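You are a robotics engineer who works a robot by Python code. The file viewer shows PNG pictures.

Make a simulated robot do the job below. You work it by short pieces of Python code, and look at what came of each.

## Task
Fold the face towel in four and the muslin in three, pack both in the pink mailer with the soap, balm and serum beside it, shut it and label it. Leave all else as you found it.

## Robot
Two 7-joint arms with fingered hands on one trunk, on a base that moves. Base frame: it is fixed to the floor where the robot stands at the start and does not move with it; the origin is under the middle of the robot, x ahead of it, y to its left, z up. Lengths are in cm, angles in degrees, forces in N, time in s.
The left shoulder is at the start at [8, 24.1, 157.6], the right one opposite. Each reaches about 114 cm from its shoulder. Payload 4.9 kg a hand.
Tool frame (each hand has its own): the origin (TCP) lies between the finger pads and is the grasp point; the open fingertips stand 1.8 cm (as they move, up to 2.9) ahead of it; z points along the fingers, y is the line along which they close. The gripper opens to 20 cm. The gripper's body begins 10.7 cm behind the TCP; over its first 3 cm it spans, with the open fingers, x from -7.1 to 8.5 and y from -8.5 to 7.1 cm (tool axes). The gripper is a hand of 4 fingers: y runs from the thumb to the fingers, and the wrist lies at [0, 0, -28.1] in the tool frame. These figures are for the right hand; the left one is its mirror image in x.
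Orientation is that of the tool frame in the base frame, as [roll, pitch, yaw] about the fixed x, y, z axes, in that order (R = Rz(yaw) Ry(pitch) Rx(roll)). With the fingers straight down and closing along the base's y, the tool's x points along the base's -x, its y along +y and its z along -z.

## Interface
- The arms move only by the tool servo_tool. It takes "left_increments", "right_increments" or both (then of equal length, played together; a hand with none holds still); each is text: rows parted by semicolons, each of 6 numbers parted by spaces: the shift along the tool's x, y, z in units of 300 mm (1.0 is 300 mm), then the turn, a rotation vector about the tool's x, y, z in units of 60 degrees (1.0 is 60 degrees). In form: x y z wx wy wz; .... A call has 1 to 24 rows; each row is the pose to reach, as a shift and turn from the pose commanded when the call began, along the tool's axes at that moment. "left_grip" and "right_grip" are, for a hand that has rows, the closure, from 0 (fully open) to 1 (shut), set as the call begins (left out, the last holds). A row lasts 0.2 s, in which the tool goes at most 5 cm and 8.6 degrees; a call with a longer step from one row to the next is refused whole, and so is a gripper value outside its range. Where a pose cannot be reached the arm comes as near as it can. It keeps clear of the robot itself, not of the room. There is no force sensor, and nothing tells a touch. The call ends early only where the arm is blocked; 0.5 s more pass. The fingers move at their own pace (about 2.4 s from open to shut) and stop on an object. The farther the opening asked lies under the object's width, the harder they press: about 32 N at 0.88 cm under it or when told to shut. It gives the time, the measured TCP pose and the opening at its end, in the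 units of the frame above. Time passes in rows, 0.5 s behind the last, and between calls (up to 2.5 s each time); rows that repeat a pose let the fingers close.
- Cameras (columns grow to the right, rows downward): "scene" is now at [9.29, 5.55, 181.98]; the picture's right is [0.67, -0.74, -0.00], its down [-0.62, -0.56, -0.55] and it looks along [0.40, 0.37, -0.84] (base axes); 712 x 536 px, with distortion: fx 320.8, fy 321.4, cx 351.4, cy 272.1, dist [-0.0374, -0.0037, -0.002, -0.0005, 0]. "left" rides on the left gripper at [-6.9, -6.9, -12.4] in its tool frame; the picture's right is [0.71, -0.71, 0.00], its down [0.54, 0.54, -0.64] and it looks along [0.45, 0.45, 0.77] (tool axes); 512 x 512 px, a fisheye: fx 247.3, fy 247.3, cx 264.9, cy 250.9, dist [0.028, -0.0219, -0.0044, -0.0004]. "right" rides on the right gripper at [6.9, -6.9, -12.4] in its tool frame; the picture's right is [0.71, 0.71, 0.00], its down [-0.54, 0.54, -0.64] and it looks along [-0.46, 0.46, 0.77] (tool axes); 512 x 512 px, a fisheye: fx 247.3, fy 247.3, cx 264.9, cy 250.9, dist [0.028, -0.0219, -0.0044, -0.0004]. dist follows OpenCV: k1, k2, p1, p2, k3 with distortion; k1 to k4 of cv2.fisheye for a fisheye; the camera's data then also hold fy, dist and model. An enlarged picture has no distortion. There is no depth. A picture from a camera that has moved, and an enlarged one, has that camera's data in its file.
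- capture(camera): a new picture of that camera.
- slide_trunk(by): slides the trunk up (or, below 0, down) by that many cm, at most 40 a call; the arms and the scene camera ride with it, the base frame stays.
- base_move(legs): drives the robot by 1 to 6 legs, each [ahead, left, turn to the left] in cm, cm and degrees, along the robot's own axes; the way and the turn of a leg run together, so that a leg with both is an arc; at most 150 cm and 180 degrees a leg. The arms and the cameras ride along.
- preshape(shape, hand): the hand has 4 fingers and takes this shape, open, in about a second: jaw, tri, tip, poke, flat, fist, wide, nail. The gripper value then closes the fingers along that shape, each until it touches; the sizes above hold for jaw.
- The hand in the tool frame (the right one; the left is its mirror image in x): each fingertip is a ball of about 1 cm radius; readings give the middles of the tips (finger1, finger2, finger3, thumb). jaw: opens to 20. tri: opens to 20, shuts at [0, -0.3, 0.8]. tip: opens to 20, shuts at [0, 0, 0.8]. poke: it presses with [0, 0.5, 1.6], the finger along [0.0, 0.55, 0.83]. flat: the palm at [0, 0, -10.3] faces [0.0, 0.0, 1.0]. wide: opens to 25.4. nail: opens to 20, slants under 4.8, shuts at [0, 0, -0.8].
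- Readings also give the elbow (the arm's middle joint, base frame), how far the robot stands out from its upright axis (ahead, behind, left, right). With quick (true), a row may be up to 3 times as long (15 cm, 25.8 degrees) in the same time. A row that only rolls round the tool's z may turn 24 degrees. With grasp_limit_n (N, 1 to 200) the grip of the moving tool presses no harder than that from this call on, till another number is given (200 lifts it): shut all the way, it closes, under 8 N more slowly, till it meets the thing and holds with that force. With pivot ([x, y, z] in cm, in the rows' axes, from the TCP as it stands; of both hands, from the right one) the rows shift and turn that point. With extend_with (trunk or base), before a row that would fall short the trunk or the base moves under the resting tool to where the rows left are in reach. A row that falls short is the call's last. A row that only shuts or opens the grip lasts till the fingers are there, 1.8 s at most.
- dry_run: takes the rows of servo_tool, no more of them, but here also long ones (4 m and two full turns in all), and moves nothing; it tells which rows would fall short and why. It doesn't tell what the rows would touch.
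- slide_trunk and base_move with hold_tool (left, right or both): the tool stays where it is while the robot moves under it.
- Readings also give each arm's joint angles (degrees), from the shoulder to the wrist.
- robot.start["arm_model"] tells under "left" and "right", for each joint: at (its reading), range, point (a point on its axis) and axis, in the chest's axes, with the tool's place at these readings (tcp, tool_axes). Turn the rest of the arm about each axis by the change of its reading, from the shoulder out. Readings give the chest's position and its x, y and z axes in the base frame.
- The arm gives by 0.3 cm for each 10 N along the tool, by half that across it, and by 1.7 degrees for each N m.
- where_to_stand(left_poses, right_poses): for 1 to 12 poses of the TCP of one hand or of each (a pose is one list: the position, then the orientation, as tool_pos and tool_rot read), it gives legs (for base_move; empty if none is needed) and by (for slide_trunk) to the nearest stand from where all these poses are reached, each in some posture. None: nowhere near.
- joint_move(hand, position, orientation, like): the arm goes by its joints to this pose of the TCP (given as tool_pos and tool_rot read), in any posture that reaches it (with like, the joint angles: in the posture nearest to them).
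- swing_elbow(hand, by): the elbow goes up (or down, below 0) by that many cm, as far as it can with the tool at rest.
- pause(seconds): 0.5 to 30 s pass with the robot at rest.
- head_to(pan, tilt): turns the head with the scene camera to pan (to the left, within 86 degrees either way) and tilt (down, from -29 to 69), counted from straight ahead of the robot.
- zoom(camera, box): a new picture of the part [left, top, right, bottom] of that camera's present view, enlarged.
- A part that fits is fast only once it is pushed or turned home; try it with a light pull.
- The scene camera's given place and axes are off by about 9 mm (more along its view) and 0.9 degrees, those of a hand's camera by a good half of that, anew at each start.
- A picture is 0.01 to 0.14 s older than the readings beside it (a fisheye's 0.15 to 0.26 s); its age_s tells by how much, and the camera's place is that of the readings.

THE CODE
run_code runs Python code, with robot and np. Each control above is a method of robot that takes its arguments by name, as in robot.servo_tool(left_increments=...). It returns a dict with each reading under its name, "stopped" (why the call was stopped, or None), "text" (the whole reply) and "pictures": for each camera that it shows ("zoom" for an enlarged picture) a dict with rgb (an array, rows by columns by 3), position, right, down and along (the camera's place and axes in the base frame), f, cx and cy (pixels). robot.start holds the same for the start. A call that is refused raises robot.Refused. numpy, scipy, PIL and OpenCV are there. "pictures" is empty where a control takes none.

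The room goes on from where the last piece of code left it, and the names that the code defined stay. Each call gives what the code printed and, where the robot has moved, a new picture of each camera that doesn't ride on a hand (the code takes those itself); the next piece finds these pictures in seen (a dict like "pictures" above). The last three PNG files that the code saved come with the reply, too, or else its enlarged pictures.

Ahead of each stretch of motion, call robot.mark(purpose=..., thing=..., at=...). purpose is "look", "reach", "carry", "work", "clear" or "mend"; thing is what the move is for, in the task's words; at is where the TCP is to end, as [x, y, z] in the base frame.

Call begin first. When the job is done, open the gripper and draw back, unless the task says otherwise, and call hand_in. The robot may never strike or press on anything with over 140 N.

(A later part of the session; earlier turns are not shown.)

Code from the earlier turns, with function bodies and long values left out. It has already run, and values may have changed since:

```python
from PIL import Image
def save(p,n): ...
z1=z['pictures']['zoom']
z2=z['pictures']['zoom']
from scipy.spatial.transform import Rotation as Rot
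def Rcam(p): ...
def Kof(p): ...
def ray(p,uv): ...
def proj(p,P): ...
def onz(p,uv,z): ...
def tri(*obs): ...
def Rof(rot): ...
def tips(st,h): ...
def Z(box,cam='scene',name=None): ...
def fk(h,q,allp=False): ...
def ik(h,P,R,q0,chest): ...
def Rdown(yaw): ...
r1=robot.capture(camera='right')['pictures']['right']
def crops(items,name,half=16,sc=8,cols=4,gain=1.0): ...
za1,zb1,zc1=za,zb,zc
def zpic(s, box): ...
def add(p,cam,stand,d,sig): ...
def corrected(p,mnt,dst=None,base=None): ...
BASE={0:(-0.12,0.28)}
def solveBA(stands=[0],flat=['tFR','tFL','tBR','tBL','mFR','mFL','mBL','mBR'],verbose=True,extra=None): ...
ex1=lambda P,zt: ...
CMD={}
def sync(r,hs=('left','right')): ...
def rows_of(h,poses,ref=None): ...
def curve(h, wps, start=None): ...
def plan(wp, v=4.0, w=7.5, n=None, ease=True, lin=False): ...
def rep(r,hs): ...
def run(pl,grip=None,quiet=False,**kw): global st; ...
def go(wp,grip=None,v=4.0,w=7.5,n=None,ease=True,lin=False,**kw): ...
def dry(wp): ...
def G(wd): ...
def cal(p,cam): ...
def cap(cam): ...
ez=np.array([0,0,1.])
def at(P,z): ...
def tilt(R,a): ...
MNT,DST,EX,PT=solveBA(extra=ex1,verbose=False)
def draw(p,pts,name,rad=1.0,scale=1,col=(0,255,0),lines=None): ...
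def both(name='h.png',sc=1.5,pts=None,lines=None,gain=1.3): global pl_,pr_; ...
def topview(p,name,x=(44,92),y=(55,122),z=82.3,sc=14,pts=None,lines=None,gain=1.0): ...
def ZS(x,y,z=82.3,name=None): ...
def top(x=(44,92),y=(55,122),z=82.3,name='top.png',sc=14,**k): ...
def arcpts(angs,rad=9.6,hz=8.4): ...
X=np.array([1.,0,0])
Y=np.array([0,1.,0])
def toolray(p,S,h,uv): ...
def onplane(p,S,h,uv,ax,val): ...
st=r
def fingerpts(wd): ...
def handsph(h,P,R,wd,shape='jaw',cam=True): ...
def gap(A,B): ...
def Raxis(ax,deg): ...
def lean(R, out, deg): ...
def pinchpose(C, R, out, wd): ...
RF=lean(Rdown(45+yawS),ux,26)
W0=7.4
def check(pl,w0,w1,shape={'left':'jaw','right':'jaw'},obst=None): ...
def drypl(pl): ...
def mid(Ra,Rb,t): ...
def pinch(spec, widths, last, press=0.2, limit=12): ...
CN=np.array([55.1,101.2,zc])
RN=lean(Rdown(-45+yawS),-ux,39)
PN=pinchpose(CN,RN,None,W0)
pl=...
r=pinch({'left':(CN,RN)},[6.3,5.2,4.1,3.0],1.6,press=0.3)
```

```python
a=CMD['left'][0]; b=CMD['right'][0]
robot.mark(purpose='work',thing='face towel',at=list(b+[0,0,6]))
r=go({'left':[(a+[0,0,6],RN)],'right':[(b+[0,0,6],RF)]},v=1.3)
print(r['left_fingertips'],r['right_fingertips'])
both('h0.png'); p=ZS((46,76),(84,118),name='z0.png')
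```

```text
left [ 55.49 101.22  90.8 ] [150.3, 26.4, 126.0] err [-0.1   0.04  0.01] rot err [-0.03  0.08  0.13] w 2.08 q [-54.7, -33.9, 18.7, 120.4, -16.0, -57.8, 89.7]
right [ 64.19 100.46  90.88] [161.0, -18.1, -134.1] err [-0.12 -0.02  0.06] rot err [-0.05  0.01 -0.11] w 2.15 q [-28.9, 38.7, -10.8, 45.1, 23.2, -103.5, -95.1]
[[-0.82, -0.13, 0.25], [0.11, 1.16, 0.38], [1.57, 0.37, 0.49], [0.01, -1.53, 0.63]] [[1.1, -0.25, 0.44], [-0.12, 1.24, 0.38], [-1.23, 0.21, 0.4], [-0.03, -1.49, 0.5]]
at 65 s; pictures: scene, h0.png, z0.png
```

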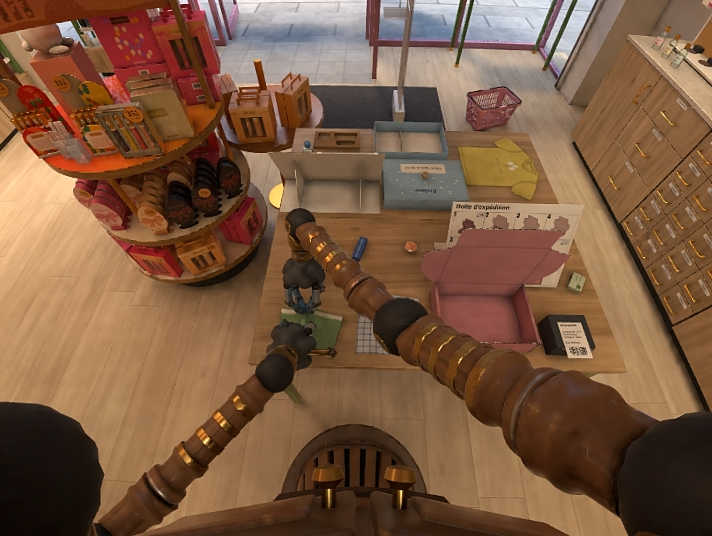

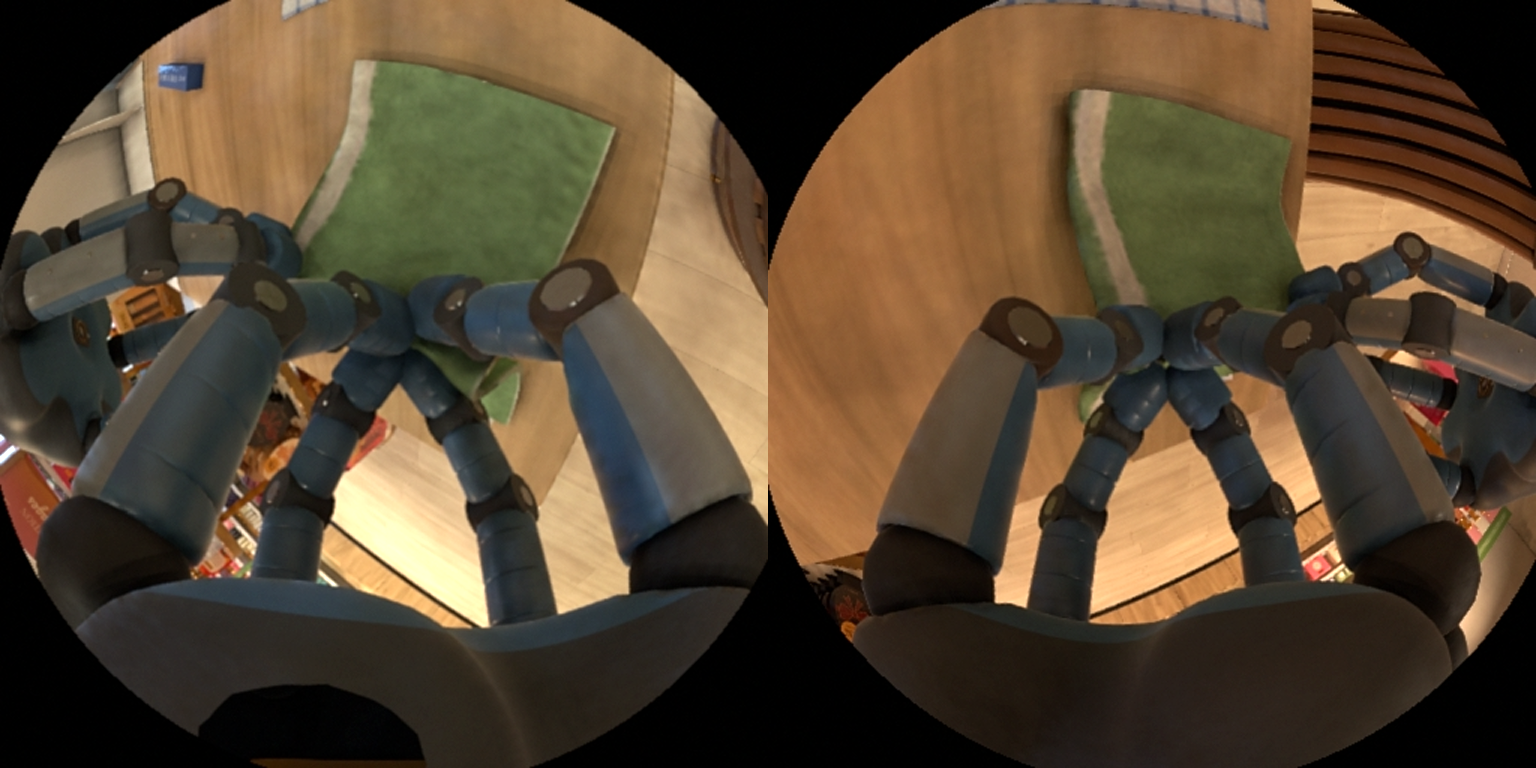

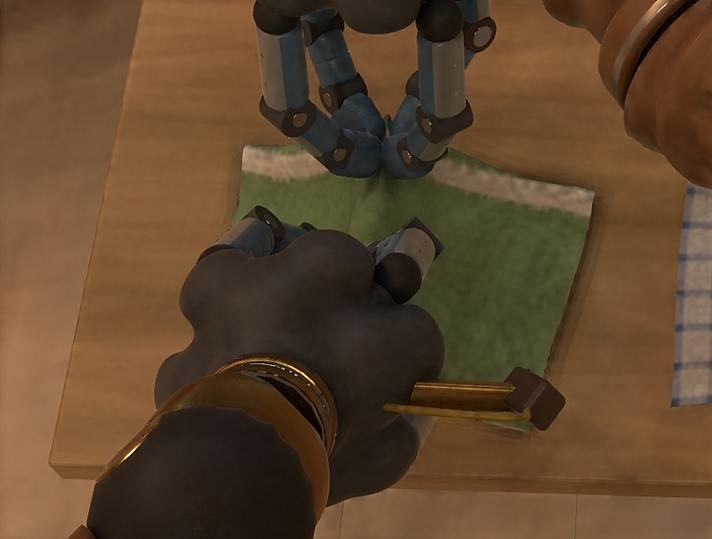

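```python
def gp(h):  # grip point: midpoint of the two lower tips, in tool frame
    T=np.array(st[h+'_fingertips']); W=T@CMD[h][1].T; k=np.argsort(W[:,2])[:2]; return T[k].mean(0)
GP={h:gp(h) for h in ('left','right')}
G0={h:CMD[h][0]+CMD[h][1]@GP[h] for h in GP}; M0=(G0['left']+G0['right'])/2; Rh0={h:CMD[h][1] for h in GP}
u0=G0['right']-G0['left']; print(G0,np.linalg.norm(u0),np.degrees(np.arctan2(u0[1],u0[0])))
def pair(M,phi):
    Q=Raxis(ez,phi); return {h:(np.array(M)+Q@(G0[h]-M0)-Q@Rh0[h]@GP[h],Q@Rh0[h]) for h in GP}
def pairwp(L):
    W=[pair(*a) for a in L]; return {h:[w[h] for w in W] for h in GP}
phiT=-90-np.degrees(np.arctan2(u0[1],u0[0]))
L=[([M0[0],M0[1],94],0),([59.5,101,97.3],phiT*.1)]+[([59.5-5*t,101+2*t,97.8],phiT*(.1+.9*t)) for t in (.2,.4,.6,.8,1)]
pl=plan(pairwp(L),v=2.0,w=6); check(pl,dict(left=.8,right=.8),dict(left=.8,right=.8)); drypl(pl)
```

```text
{'left': array([ 55.19, 101.35,  89.75]), 'right': array([ 64.92, 100.45,  90.02])} 9.775461356765579 -5.241014851754345
rows 20 hand gap min 3.9 at 13 lowest 88.7 
every row is in reach
at 65 s; pictures: scene
```

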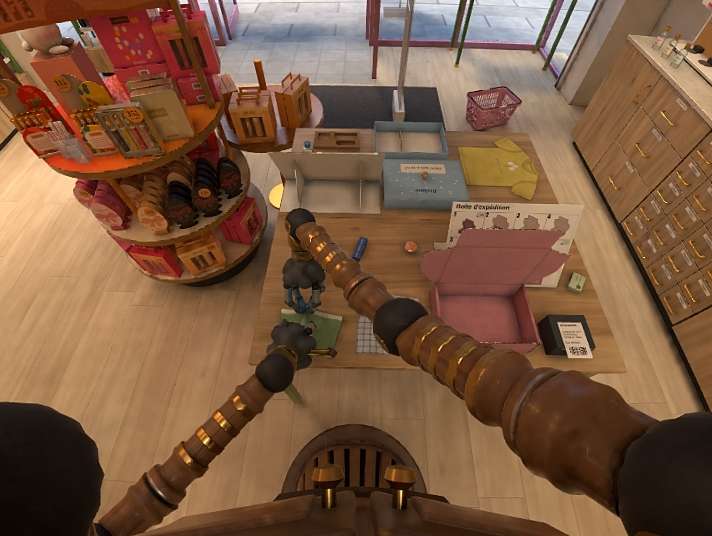

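```python
robot.mark(purpose='work',thing='face towel',at=list(pl['right'][-1][0]))
r=run(pl)
print(r['left_fingertips'],r['right_fingertips'])
both('h0.png'); p=ZS((42,68),(86,120),z=90,name='z0.png')
```

```text
left [ 54.2  107.46  98.65] [150.1, 26.6, 41.3] err [-0.17 -0.02 -0.06] rot err [-0.19  0.07  0.28] w 1.8 q [-89.3, -60.0, 56.9, 112.9, 84.6, -54.5, -21.0]
right [54.42 98.54 98.65] [160.7, -18.0, 141.7] err [-0.05 -0.18 -0.09] rot err [ 0.17 -0.21  0.35] w 2.08 q [-37.3, 2.5, 3.3, 108.5, 22.2, -96.2, -9.1]
[[-0.7, -0.28, 0.22], [0.18, 1.08, 0.4], [1.46, 0.3, 0.49], [0.03, -1.48, 0.57]] [[0.97, -0.3, 0.27], [0.05, 1.22, 0.34], [-1.22, 0.25, 0.49], [-0.03, -1.49, 0.5]]
at 71 s; pictures: scene, h0.png, z0.png
```

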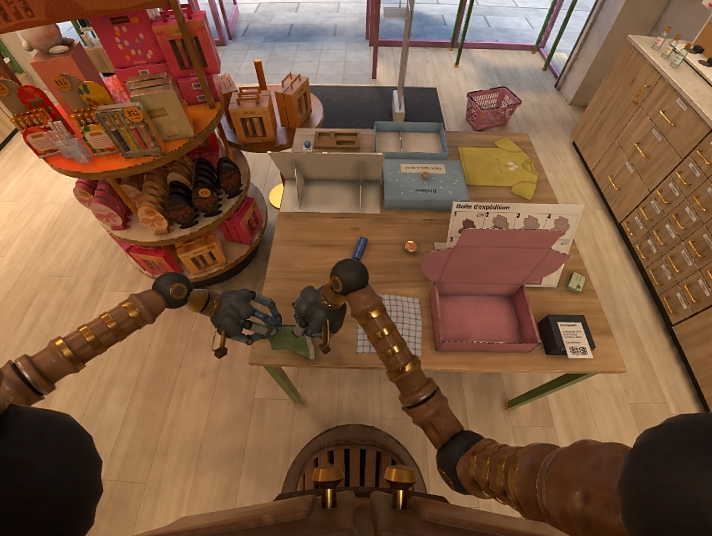

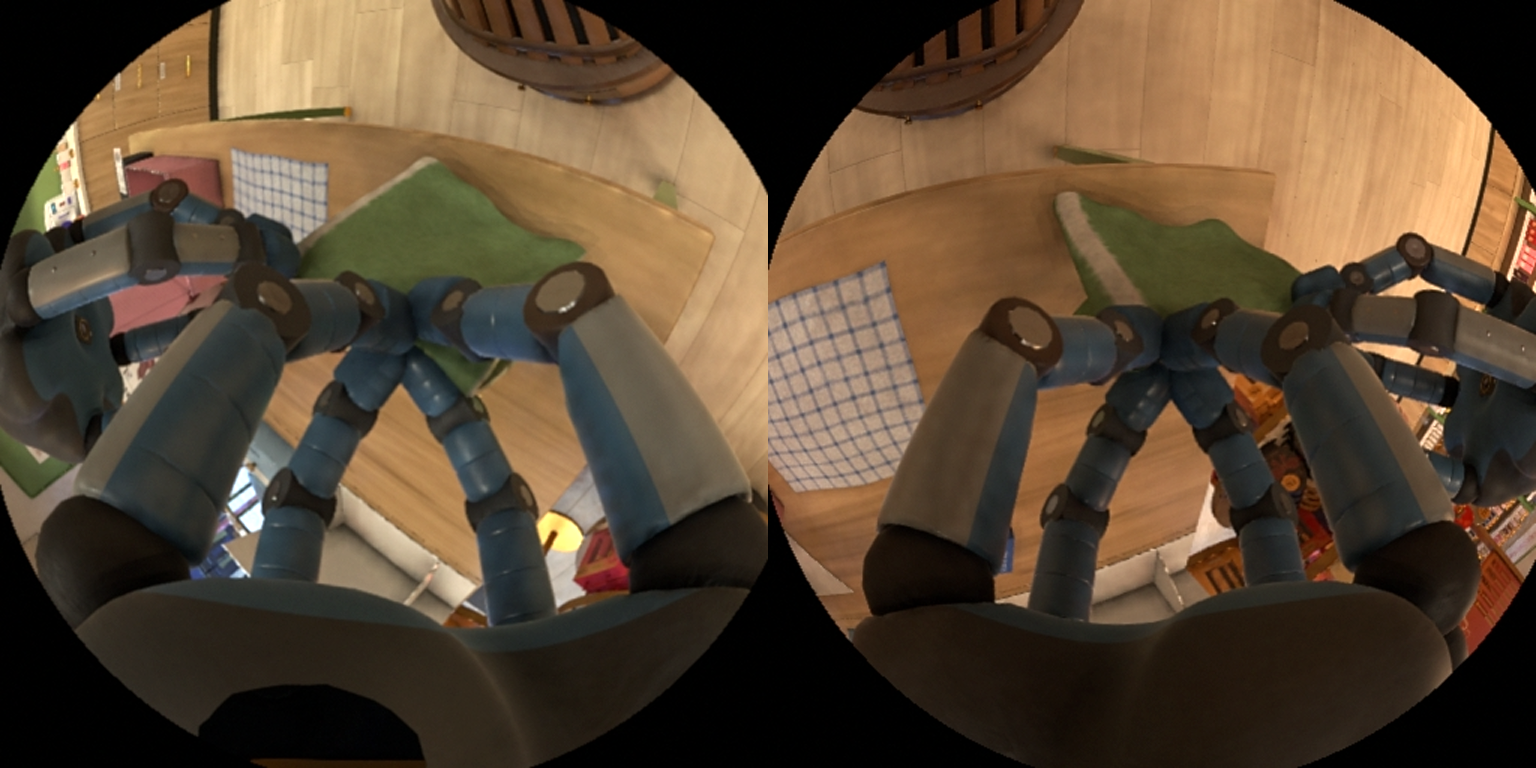

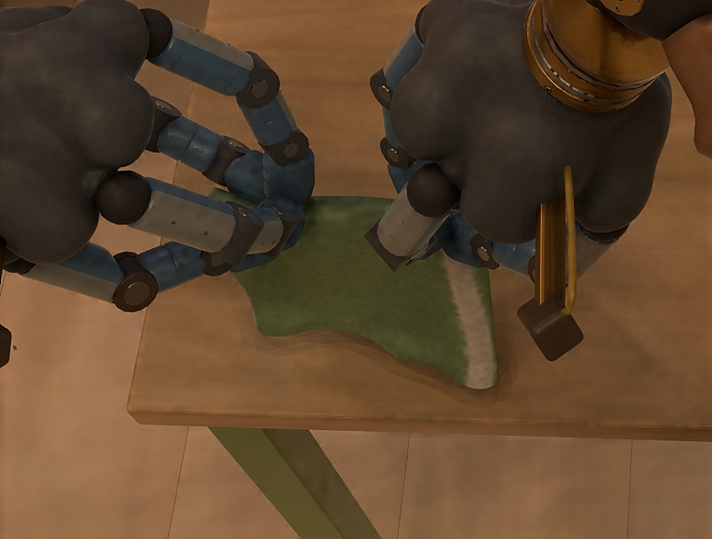

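```python
cr=cal(pr_,'right'); cl=cal(pl_,'left')
print('stripe corner',tri((p,(482,388)),(cl,(428/1.5,158/1.5)),(cr,(300/1.5,193/1.5))))
print('left low',tri((p,(260,335)),(cl,(584/1.5,250/1.5)),(cr,(445/1.5,220/1.5))))
print(st['left_elbow'],st['stands out'])
a=robot.zoom(camera='right',box=[170,110,370,310])['pictures']['zoom']; b=robot.zoom(camera='left',box=[200,90,400,290])['pictures']['zoom']
Image.fromarray(np.clip(np.hstack([b['rgb'],a['rgb']])*1.6,0,255).astype(np.uint8)).save('z0.png')
```

```text
stripe corner (array([49.68, 97.9 , 84.28]), [0.29, 0.22, 0.23])
left low (array([ 52.75, 110.52,  83.61]), [0.32, 0.35, 0.12])
[19.45, 146.02, 133.33] [53.4, 30.0, 71.2, 34.7]
at 71 s; pictures: z0.png
```

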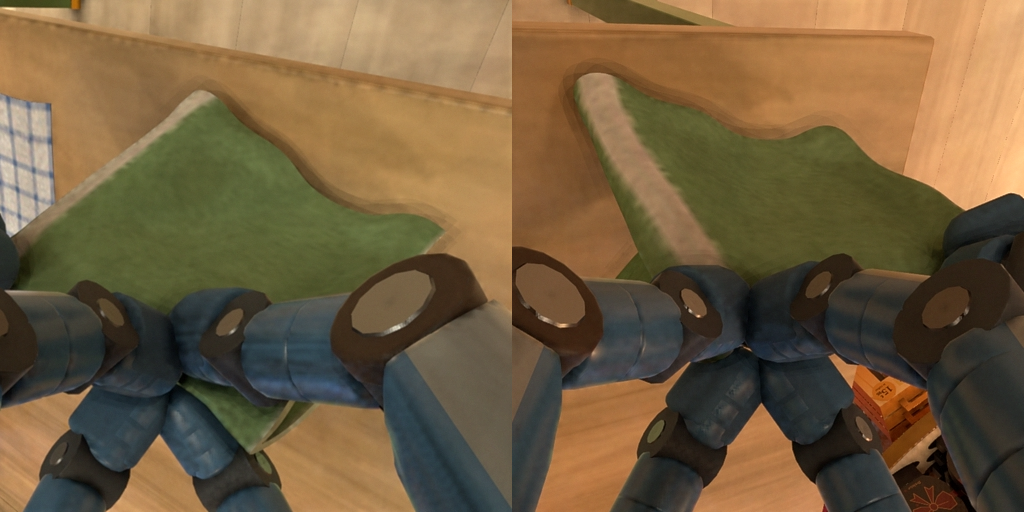

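```python
L=[([55.5,103,96.1],phiT),([60,103,94.8],phiT),([64.5,103,93.3],phiT),([69,103,89.5],phiT),([73.3,103,85.0],phiT)]
pl=plan(pairwp(L),v=1.6,w=6); drypl(pl)
robot.mark(purpose='work',thing='face towel',at=list(pl['right'][-1][0]))
r=run(pl)
both('h0.png'); p=top(x=(52,82),y=(88,120),z=82.8,name='top.png',sc=22)
```

```text
every row is in reach
left [ 73.08 107.52  85.93] [150.3, 26.6, 41.0] err [-0.09  0.04  0.02] rot err [-0.05  0.19 -0.11] w 1.8 q [6.6, 17.5, 14.6, 67.3, 32.9, -96.0, -62.1]
right [73.21 98.64 85.97] [160.7, -18.0, 141.7] err [-0.06 -0.08  0.03] rot err [ 0.17 -0.21  0.35] w 2.08 q [-28.5, 23.6, 6.3, 62.7, 22.5, -77.6, -29.2]
at 81 s; pictures: scene, h0.png, top.png
```

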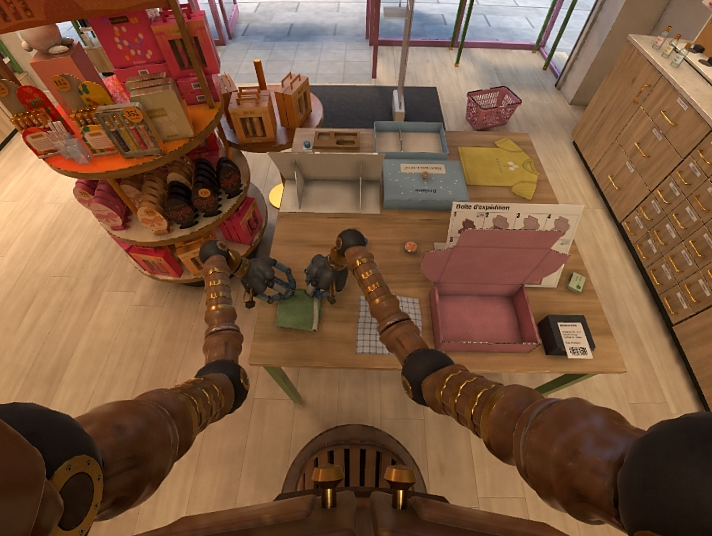

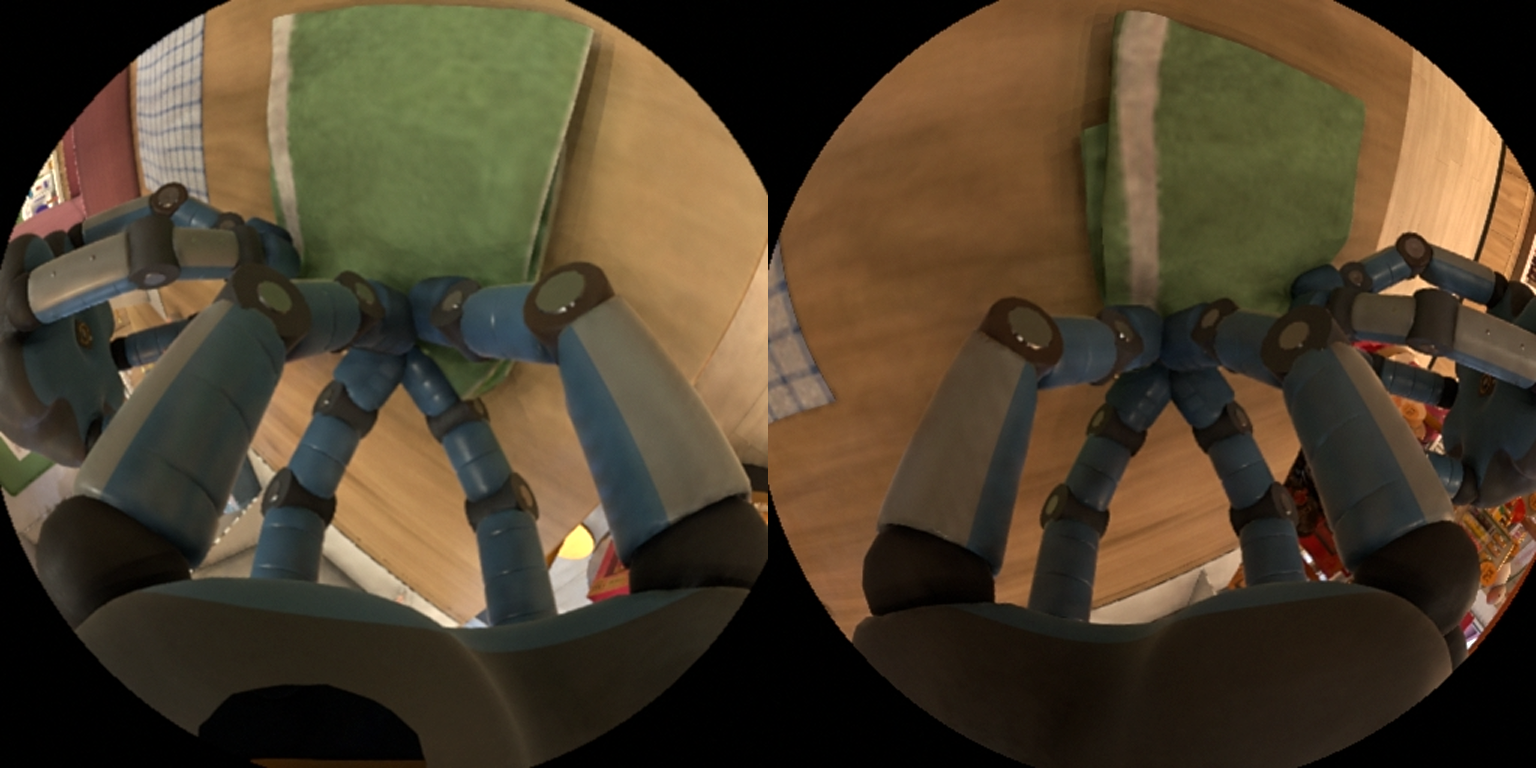

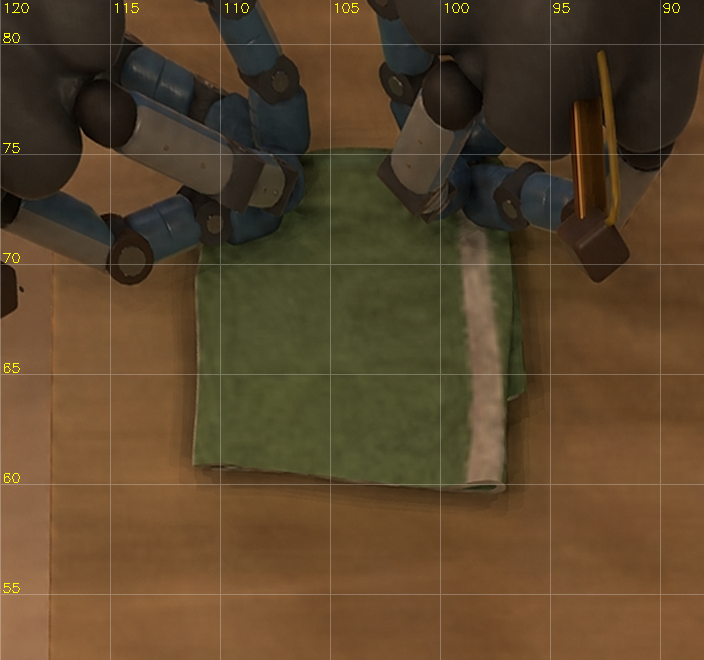

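```python
a=robot.zoom(camera='right',box=[180,0,300,130])['pictures']['zoom']; b=robot.zoom(camera='left',box=[290,0,440,200])['pictures']['zoom']
Image.fromarray(np.clip(np.hstack([b['rgb'],a['rgb']])*1.6,0,255).astype(np.uint8)).save('z0.png')
p=ZS((57,70),(94,113),z=82.5); Image.fromarray(np.clip(p['rgb']*1.7,0,255).astype(np.uint8)).save('z1.png')
cr=cal(pr_,'right'); print(onz(cr,((1082-768)/1.5,128/1.5),82.4),onz(cr,((1120-768)/1.5,12/1.5),83.2))
topview(cr,'top.png',(56,78),(92,114),82.6,24,gain=1.6)
```

```text
[64.09 96.31 82.4 ] [59.45 97.29 83.2 ]
at 81 s; pictures: z0.png, z1.png, top.png
```

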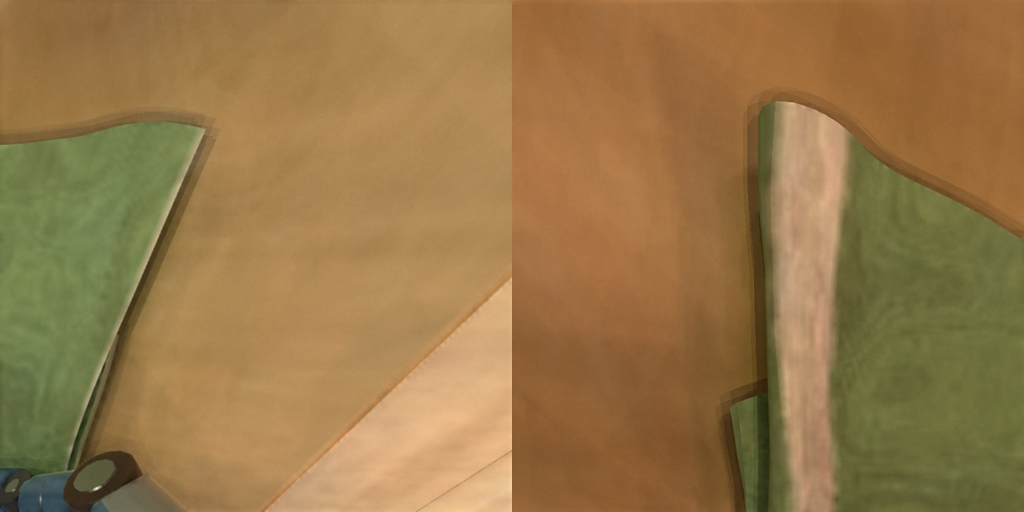

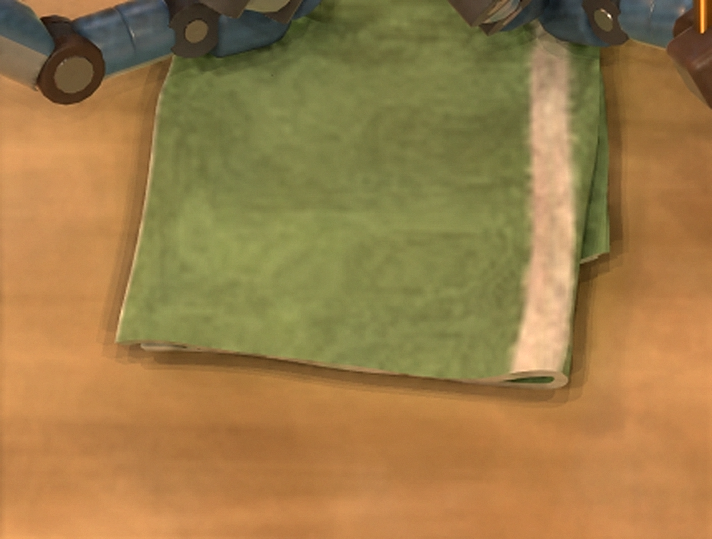

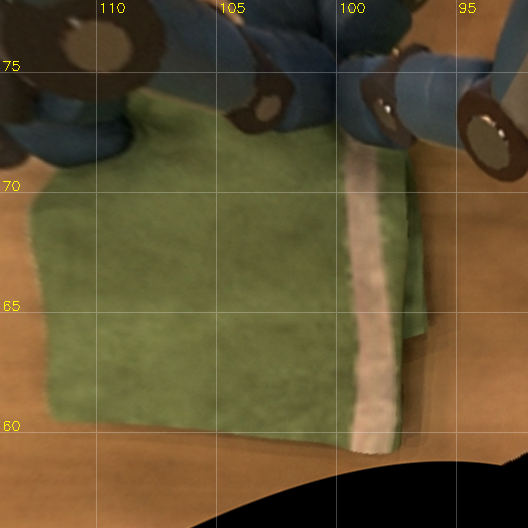

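```python
L=[([75,103,89],phiT),([77.5,103,94.5],phiT),([79,103,97.6],phiT),([77.5,103,96.6],phiT),([72,103,94.9],phiT),([66.5,103,93.2],phiT),([62,103,89.4],phiT),([57.7,103,85.0],phiT)]
pl=plan(pairwp(L),v=1.7,w=6); drypl(pl); print(len(pl['left']))
robot.mark(purpose='mend',thing='face towel',at=list(pl['right'][-1][0]))
r=run(pl)
both('h0.png'); p=top(x=(50,80),y=(88,120),z=82.8,name='top.png',sc=22)
```

```text
every row is in reach
28
left [ 57.52 107.58  85.94] [150.2, 26.4, 41.0] err [-0.05  0.1   0.03] rot err [ 0.01 -0.02 -0.06] w 1.8 q [6.7, -2.8, 15.2, 91.8, 38.1, -100.9, -60.5]
right [57.53 98.6  85.85] [160.7, -18.0, 141.6] err [-0.14 -0.12 -0.09] rot err [ 0.17 -0.21  0.25] w 2.08 q [-35.3, 4.2, 3.4, 88.7, 22.7, -80.2, -17.9]
at 87 s; pictures: scene, h0.png, top.png
```

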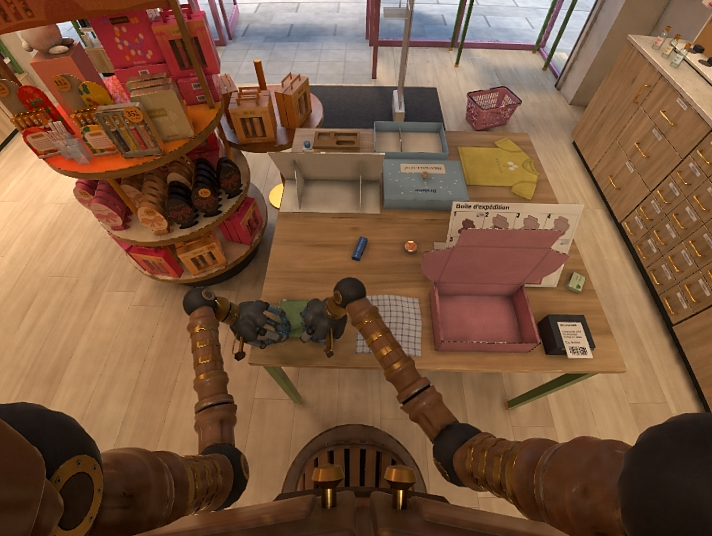

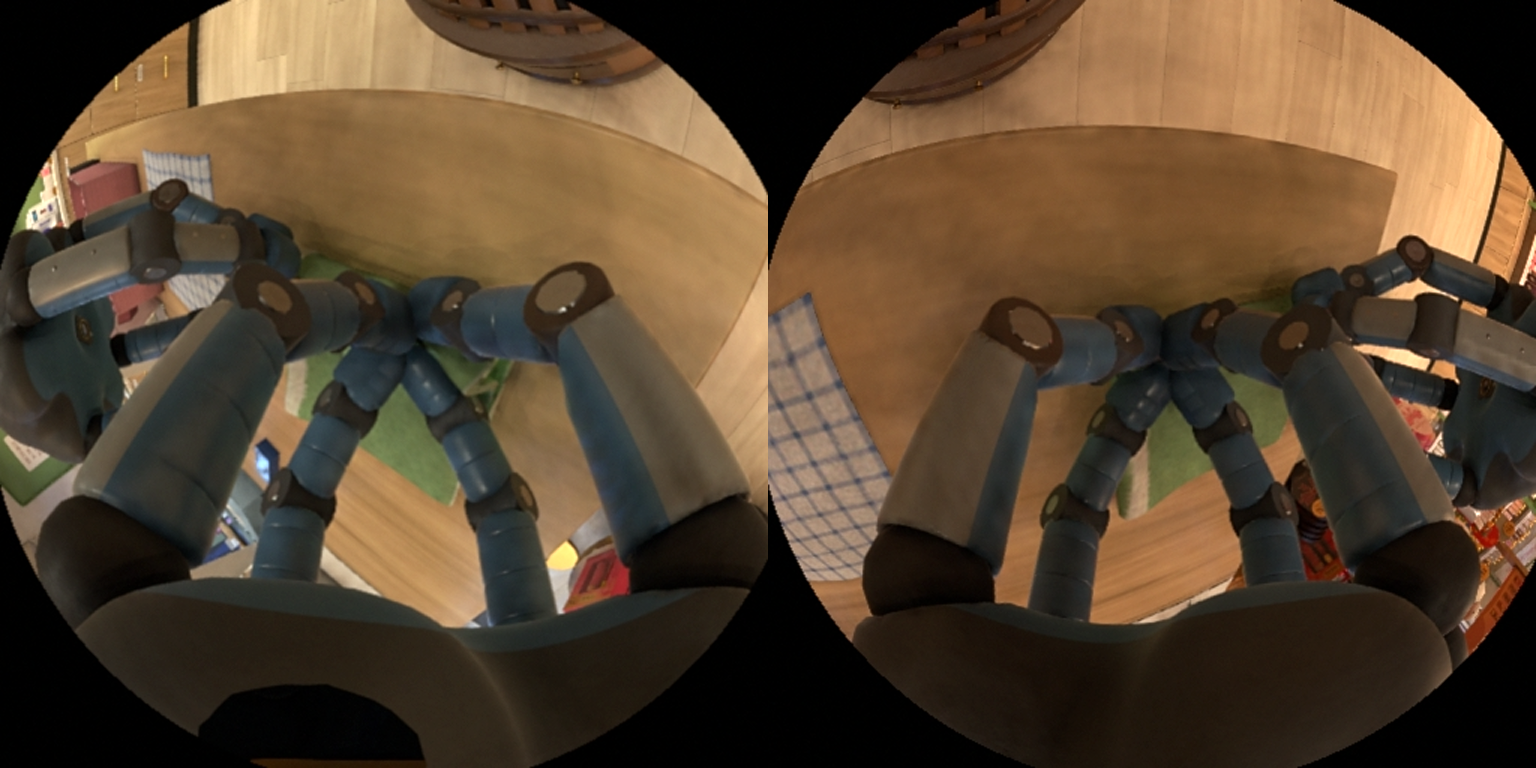

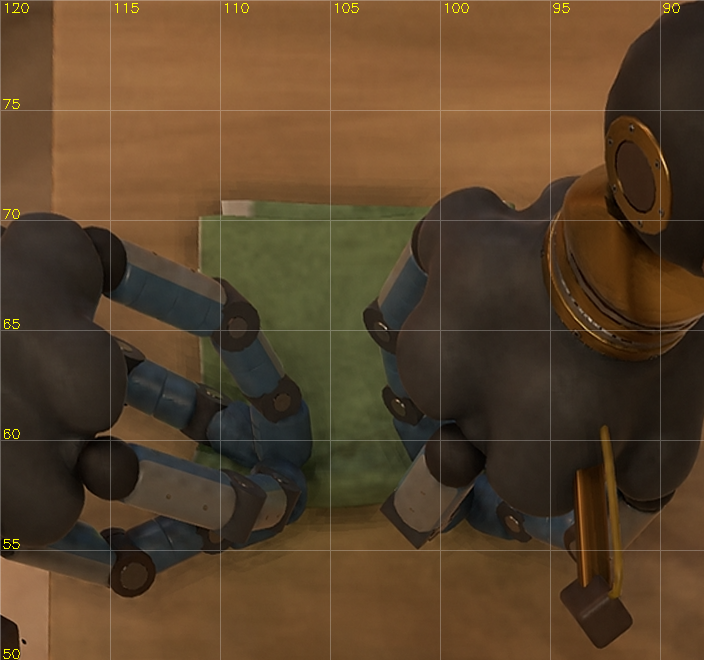

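```python
a,Ra=CMD['left']; b,Rb=CMD['right']
robot.mark(purpose='clear',thing='face towel',at=list(b+[-2,-5,8]))
pl={'left':[(a+d,Ra) for d in np.array([[-.4,.2,.4],[-1,.5,.9],[-1.4,.7,1.2],[-1.7,1.0,1.8],[-2,1.8,3.2],[-2,3,5],[-2,4.2,7],[-2,5,8]])],
    'right':[(b+d,Rb) for d in np.array([[-.4,-.2,.3],[-1,-.5,.7],[-1.4,-.7,1.0],[-1.7,-1.0,1.6],[-2,-1.8,3.2],[-2,-3,5],[-2,-4.2,7],[-2,-5,8]])]}
check(pl,dict(left=1,right=1),dict(left=4.5,right=4.5))
r=run(pl,grip=G(4.5))
both('h0.png'); p=top(x=(50,80),y=(88,120),z=82.8,name='top.png',sc=22)
```

```text
rows 8 hand gap min 3.2 at 2 lowest 83.7 
left [ 55.52 112.6   93.91] [150.2, 26.4, 41.1] err [-0.05  0.12  0.  ] rot err [ 0.01 -0.02  0.04] w 4.56 q [10.0, -2.6, 19.1, 102.5, 39.1, -113.9, -59.3]
right [55.47 93.46 93.89] [160.7, -18.0, 141.6] err [-0.2  -0.26 -0.05] rot err [ 0.17 -0.21  0.25] w 4.43 q [-32.9, -0.8, 4.7, 105.4, 23.5, -92.4, -16.6]
at 90 s; pictures: scene, h0.png, top.png
```

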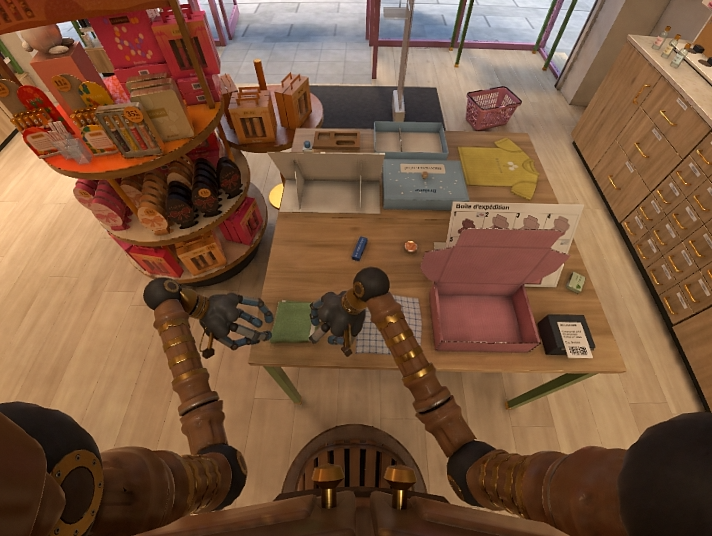

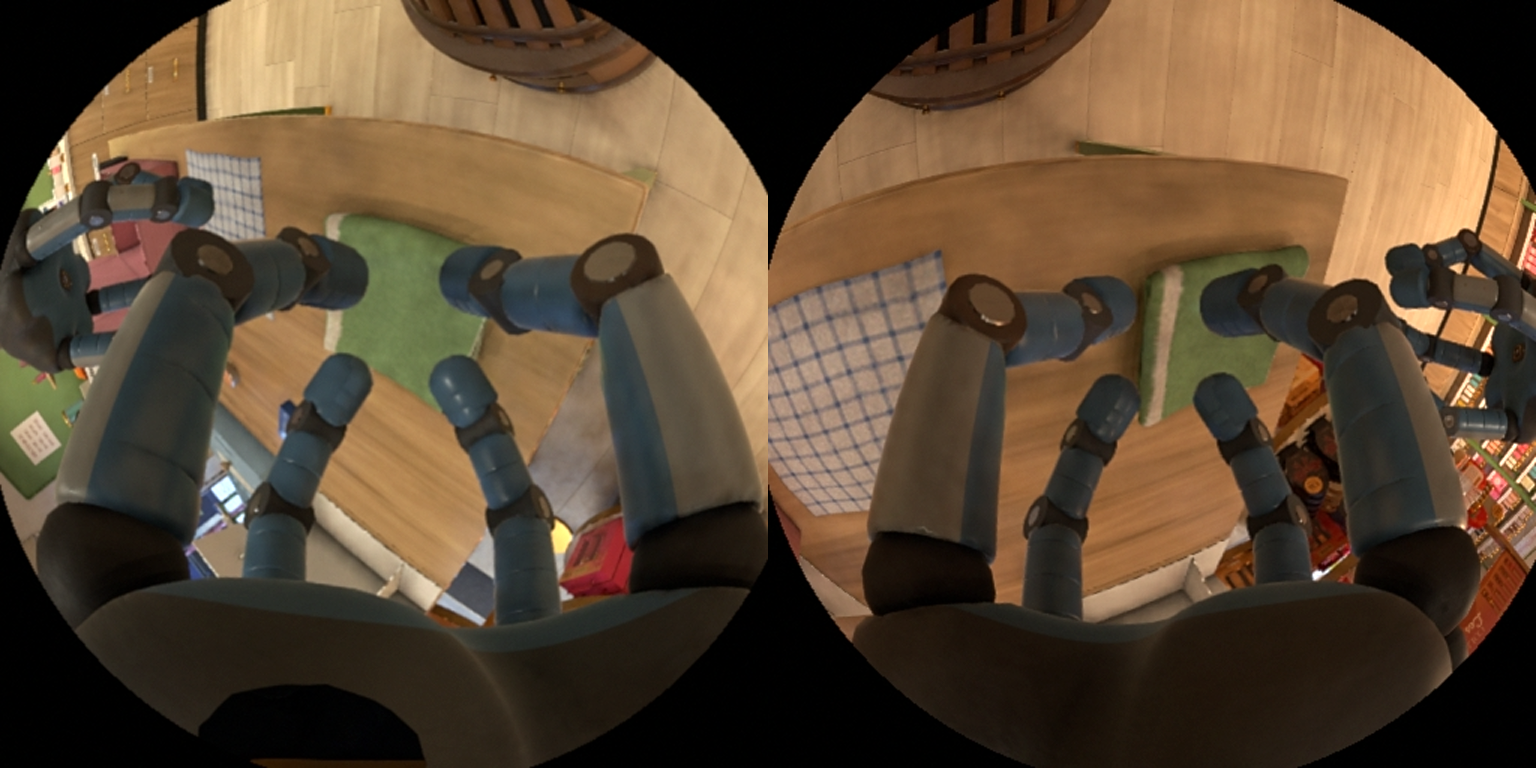

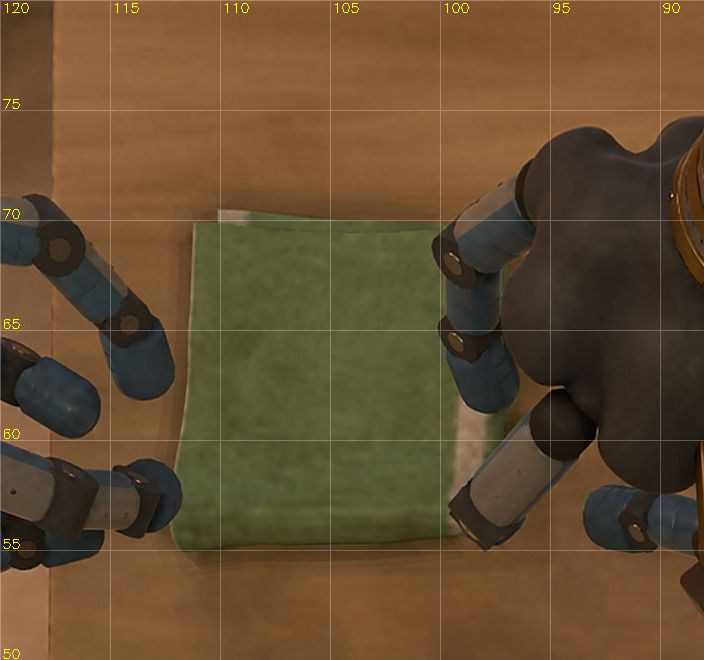

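```python
a=robot.zoom(camera='right',box=[210,160,330,300])['pictures']['zoom']; b=robot.zoom(camera='left',box=[200,130,350,290])['pictures']['zoom']
Image.fromarray(np.clip(np.hstack([b['rgb'],a['rgb']])*1.8,0,255).astype(np.uint8)).save('z0.png')
p=top(x=(46,80),y=(52,92),z=82.15,name='top.png',sc=22)
topview(cal(r1,'right'),'z1.png',(46,80),(52,92),82.15,22,gain=1.4);
```

```text
at 90 s; pictures: z0.png, top.png, z1.png
```

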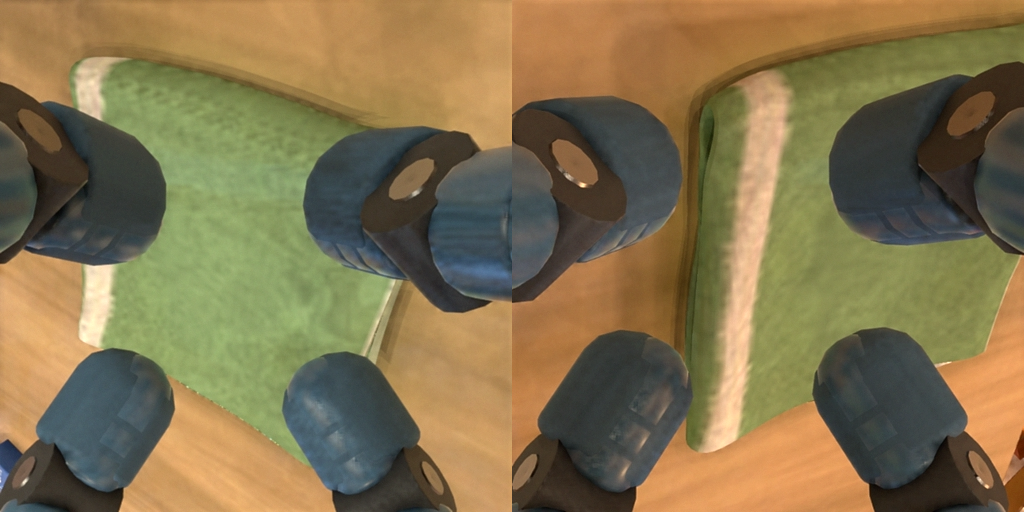

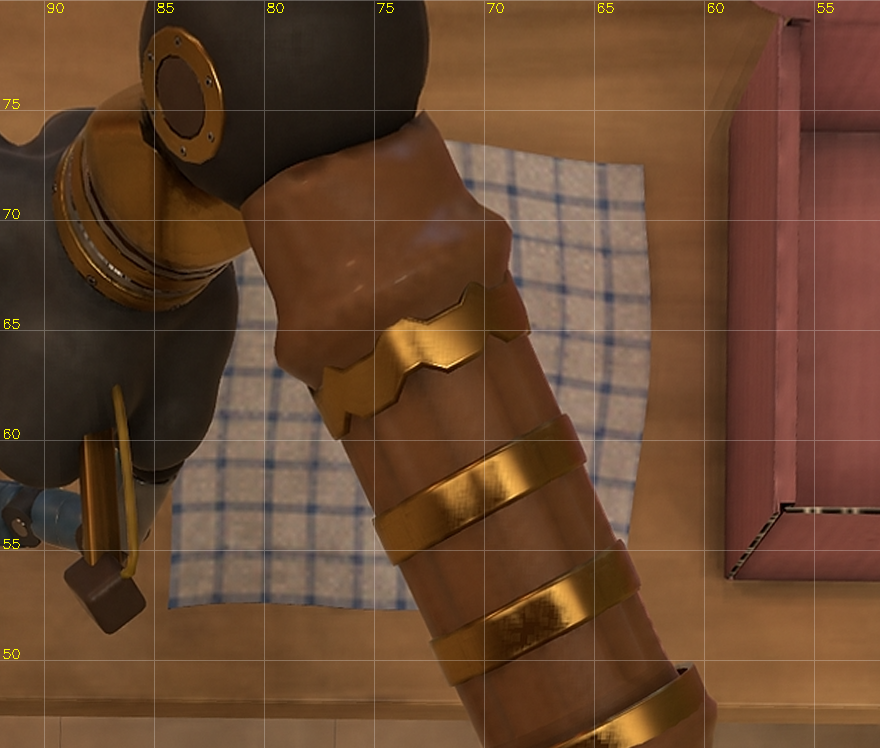

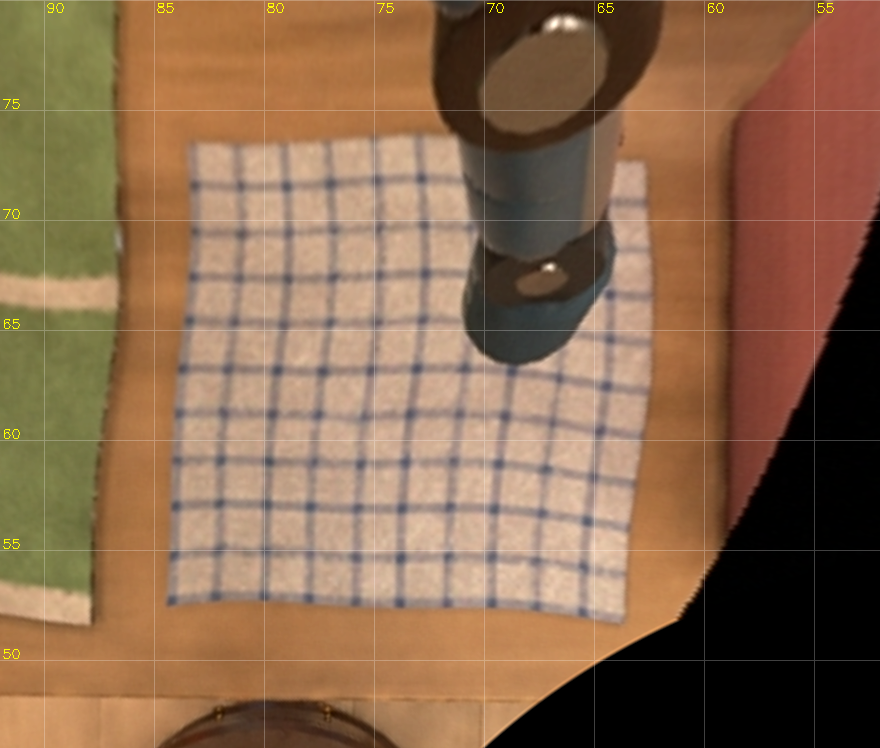

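```python
def cal0(p,cam): return corrected(p,MNT[cam],DST[0],BASE[0])
c1,c2,cb=cal0(z1,'scene'),cal0(z2,'scene'),cal(zb1,'scene')
crops([(z1,(514,190)),(zb1,(182,169)),(z2,(397,205)),(zb1,(472,174)),(z1,(530,141)),(zb1,(222,118)),(z2,(392,137)),(zb1,(495,121)),
       (z1,(505,311)),(zb1,(133,274)),(z2,(359,294)),(zb1,(383,281)),(z1,(500,353)),(zb1,(137,309)),(z2,(337,319)),(zb1,(352,316))],'z0.png',gain=1.6,half=32,sc=4)
```

```text
at 90 s; pictures: z0.png
```

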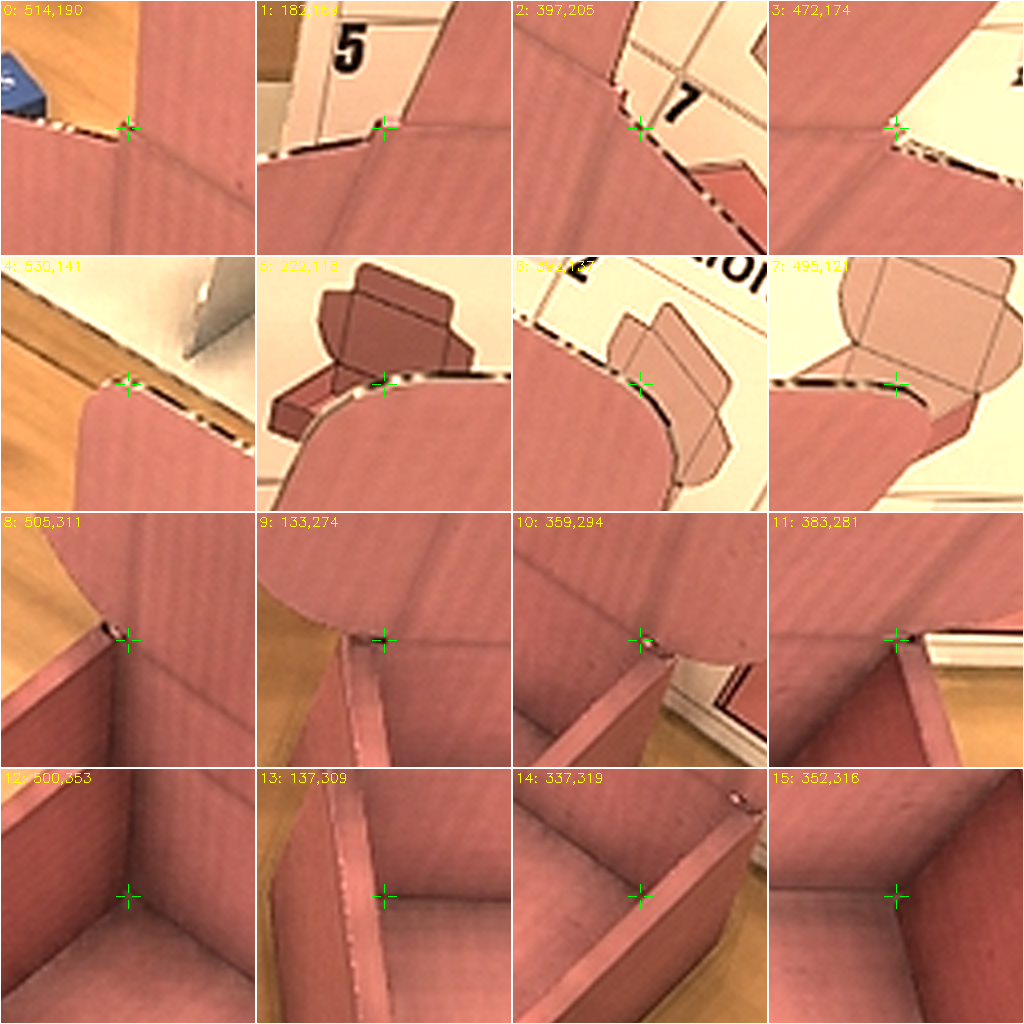

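```python
B={}
for n,a,b in [('lidTL',(c1,(514,189.5)),(cb,(181,168))),('lidTR',(c2,(391,195)),(cb,(471,173))),('flapTL',(c1,(530,140.5)),(cb,(226,116))),('flapTR',(c2,(391,136)),(cb,(493,120.5))),
   ('hingeL',(c1,(505,311)),(cb,(133,274))),('hingeR',(c2,(358,293.5)),(cb,(383,280.5))),('floorBL',(c1,(500,353)),(cb,(134,309))),('wL',(c1,(464,182)),(cb,(95.7,186))),('wR',(c2,(438.3,250)),(cb,(532,196.5))),
   ('FL',(c1,(383.3,399)),(cb,(145.3,445.5))),('FR',(c2,(270.5,393)),(cb,(441.7,454.5)))]:
    B[n],e=tri(a,b); print(n,B[n],e)
print('floorBR',onz(cb,(351,314.5),82.3),'inner FL',onz(cb,(151.5,444),90.4),'inner FR',onz(cb,(433,452),90.4))
def quad(a,b,c,d,step=0.8,rad=0.15):
    a,b,c,d=map(lambda v:np.array(v,float),(a,b,c,d)); n=max(2,int(np.linalg.norm(b-a)/step)+1); m=max(2,int(np.linalg.norm(d-a)/step)+1)
    u,v=np.meshgrid(np.linspace(0,1,n),np.linspace(0,1,m)); u=u.reshape(-1,1); v=v.reshape(-1,1)
    P=(1-u)*(1-v)*a+u*(1-v)*b+u*v*c+(1-u)*v*d; return np.c_[P,np.full(len(P),rad)]
def wall(p,q,z0=82,z1=90.45): return quad(at(p,z0),at(q,z0),at(q,z1),at(p,z1))
def mkbox():
    xf=53.65;xb=74.3
    W=[wall((xf,59),(xb,58.85)),wall((xf,58.2),(xb,58.05)),wall((xf-.2,29.2),(xb-.2,29.05)),wall((xf-.2,30),(xb-.2,29.85)),wall((xf,59),(xf-.2,29.2)),wall((xb,58.85),(xb-.2,29.05))]
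    W+=[quad(B['hingeL'],B['hingeR'],B['lidTR'],B['lidTL']),quad(B['lidTL'],B['lidTR'],B['flapTR']-Y*1.5,B['flapTL']+Y*1.5),
        quad(B['hingeL'],at(B['wL']-X*1.2,94),B['wL'],B['lidTL']),quad(B['hingeR'],at(B['wR']-X*1.2,94),B['wR'],B['lidTR'])]
    return np.vstack(W)
OB=mkbox(); print(len(OB))
```

```text
lidTL [ 74.12  57.58 110.36] [0.06, 0.06]
lidTR [ 73.76  30.4  110.51] [0.06, 0.06]
flapTL [ 73.99  55.7  118.04] [0.01, 0.01]
flapTR [ 73.73  32.58 118.32] [0.04, 0.04]
hingeL [74.05 57.76 90.58] [0.04, 0.04]
hingeR [73.19 30.23 91.3 ] [0.07, 0.07]
floorBL [72.38 56.61 84.9 ] [0.19, 0.19]
wL [ 74.08  65.1  107.17] [0.01, 0.01]
wR [ 73.66  22.7  106.99] [0.08, 0.08]
FL [53.69 58.98 90.41] [0.12, 0.12]
FR [53.43 29.24 90.54] [0.01, 0.01]
floorBR [73.78 29.86 82.3 ] inner FL [53.99 58.3  90.4 ] inner FR [53.72 29.95 90.4 ]
3745
at 90 s; pictures: none, as the robot has not moved
```

```python
B['hingeR']=np.array([73.8,30.2,90.5])
def mkbox():
    xf=53.7;xb=74.1
    W=[wall((xf,59),(xb,58.85)),wall((xf,58.3),(xb,58.15)),wall((xf-.25,29.25),(xb-.25,29.1)),wall((xf-.25,29.95),(xb-.25,29.8)),wall((xf,59),(xf-.25,29.2)),wall((xb,58.85),(xb-.25,29.05))]
    W+=[quad(B['hingeL'],B['hingeR'],B['lidTR'],B['lidTL']),quad(B['lidTL'],B['lidTR'],B['flapTR']-Y*1.5,B['flapTL']+Y*1.5),
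        quad(B['hingeL'],at(B['wL'],94),B['wL'],B['lidTL']),quad(B['hingeR'],at(B['wR'],94),B['wR'],B['lidTR'])]
    return np.vstack(W)
OB=mkbox()
zm=83.15
MR=np.array([65.65,64.9,zm]); ML=np.array([66.5,81.5,zm]); um=(ML-MR)/np.linalg.norm(ML-MR); ym=np.degrees(np.arctan2(um[1],um[0]))-90; print(ym)
RMR=lean(Rdown(-45+ym),-um,9); RML=lean(Rdown(-135+ym),um,14); WM=6.0
PR=pinchpose(MR,RMR,None,WM); PL=pinchpose(ML,RML,None,WM)
wp={'right':[(np.array([60,76,92.5]),mid(CMD['right'][1],RMR,.7)),(PR+[-.8,1.2,4],RMR),(PR+[0,0,-.22],RMR)],
    'left':[(np.array([60,95,92.5]),mid(CMD['left'][1],RML,.6)),(PL+[-.8,1.8,4],RML),(PL+[0,0,-.22],RML)]}
pl=plan(wp,v=3.2); check(pl,dict(left=4.5,right=4.5),dict(left=WM,right=WM),obst=OB); drypl(pl)
print(np.round([p[0] for p in pl['right']],1)[-5:])
```

```text
-2.931259967804621
rows 15 hand gap min 0.6 at 14 lowest 81.8 obst 0.9 at 14
every row is in reach
[[64.  70.1 89.9]
 [64.8 69.  88.7]
 [65.4 68.1 86.8]
 [65.7 67.7 84.8]
 [65.8 67.6 84.2]]
at 90 s; pictures: scene
```

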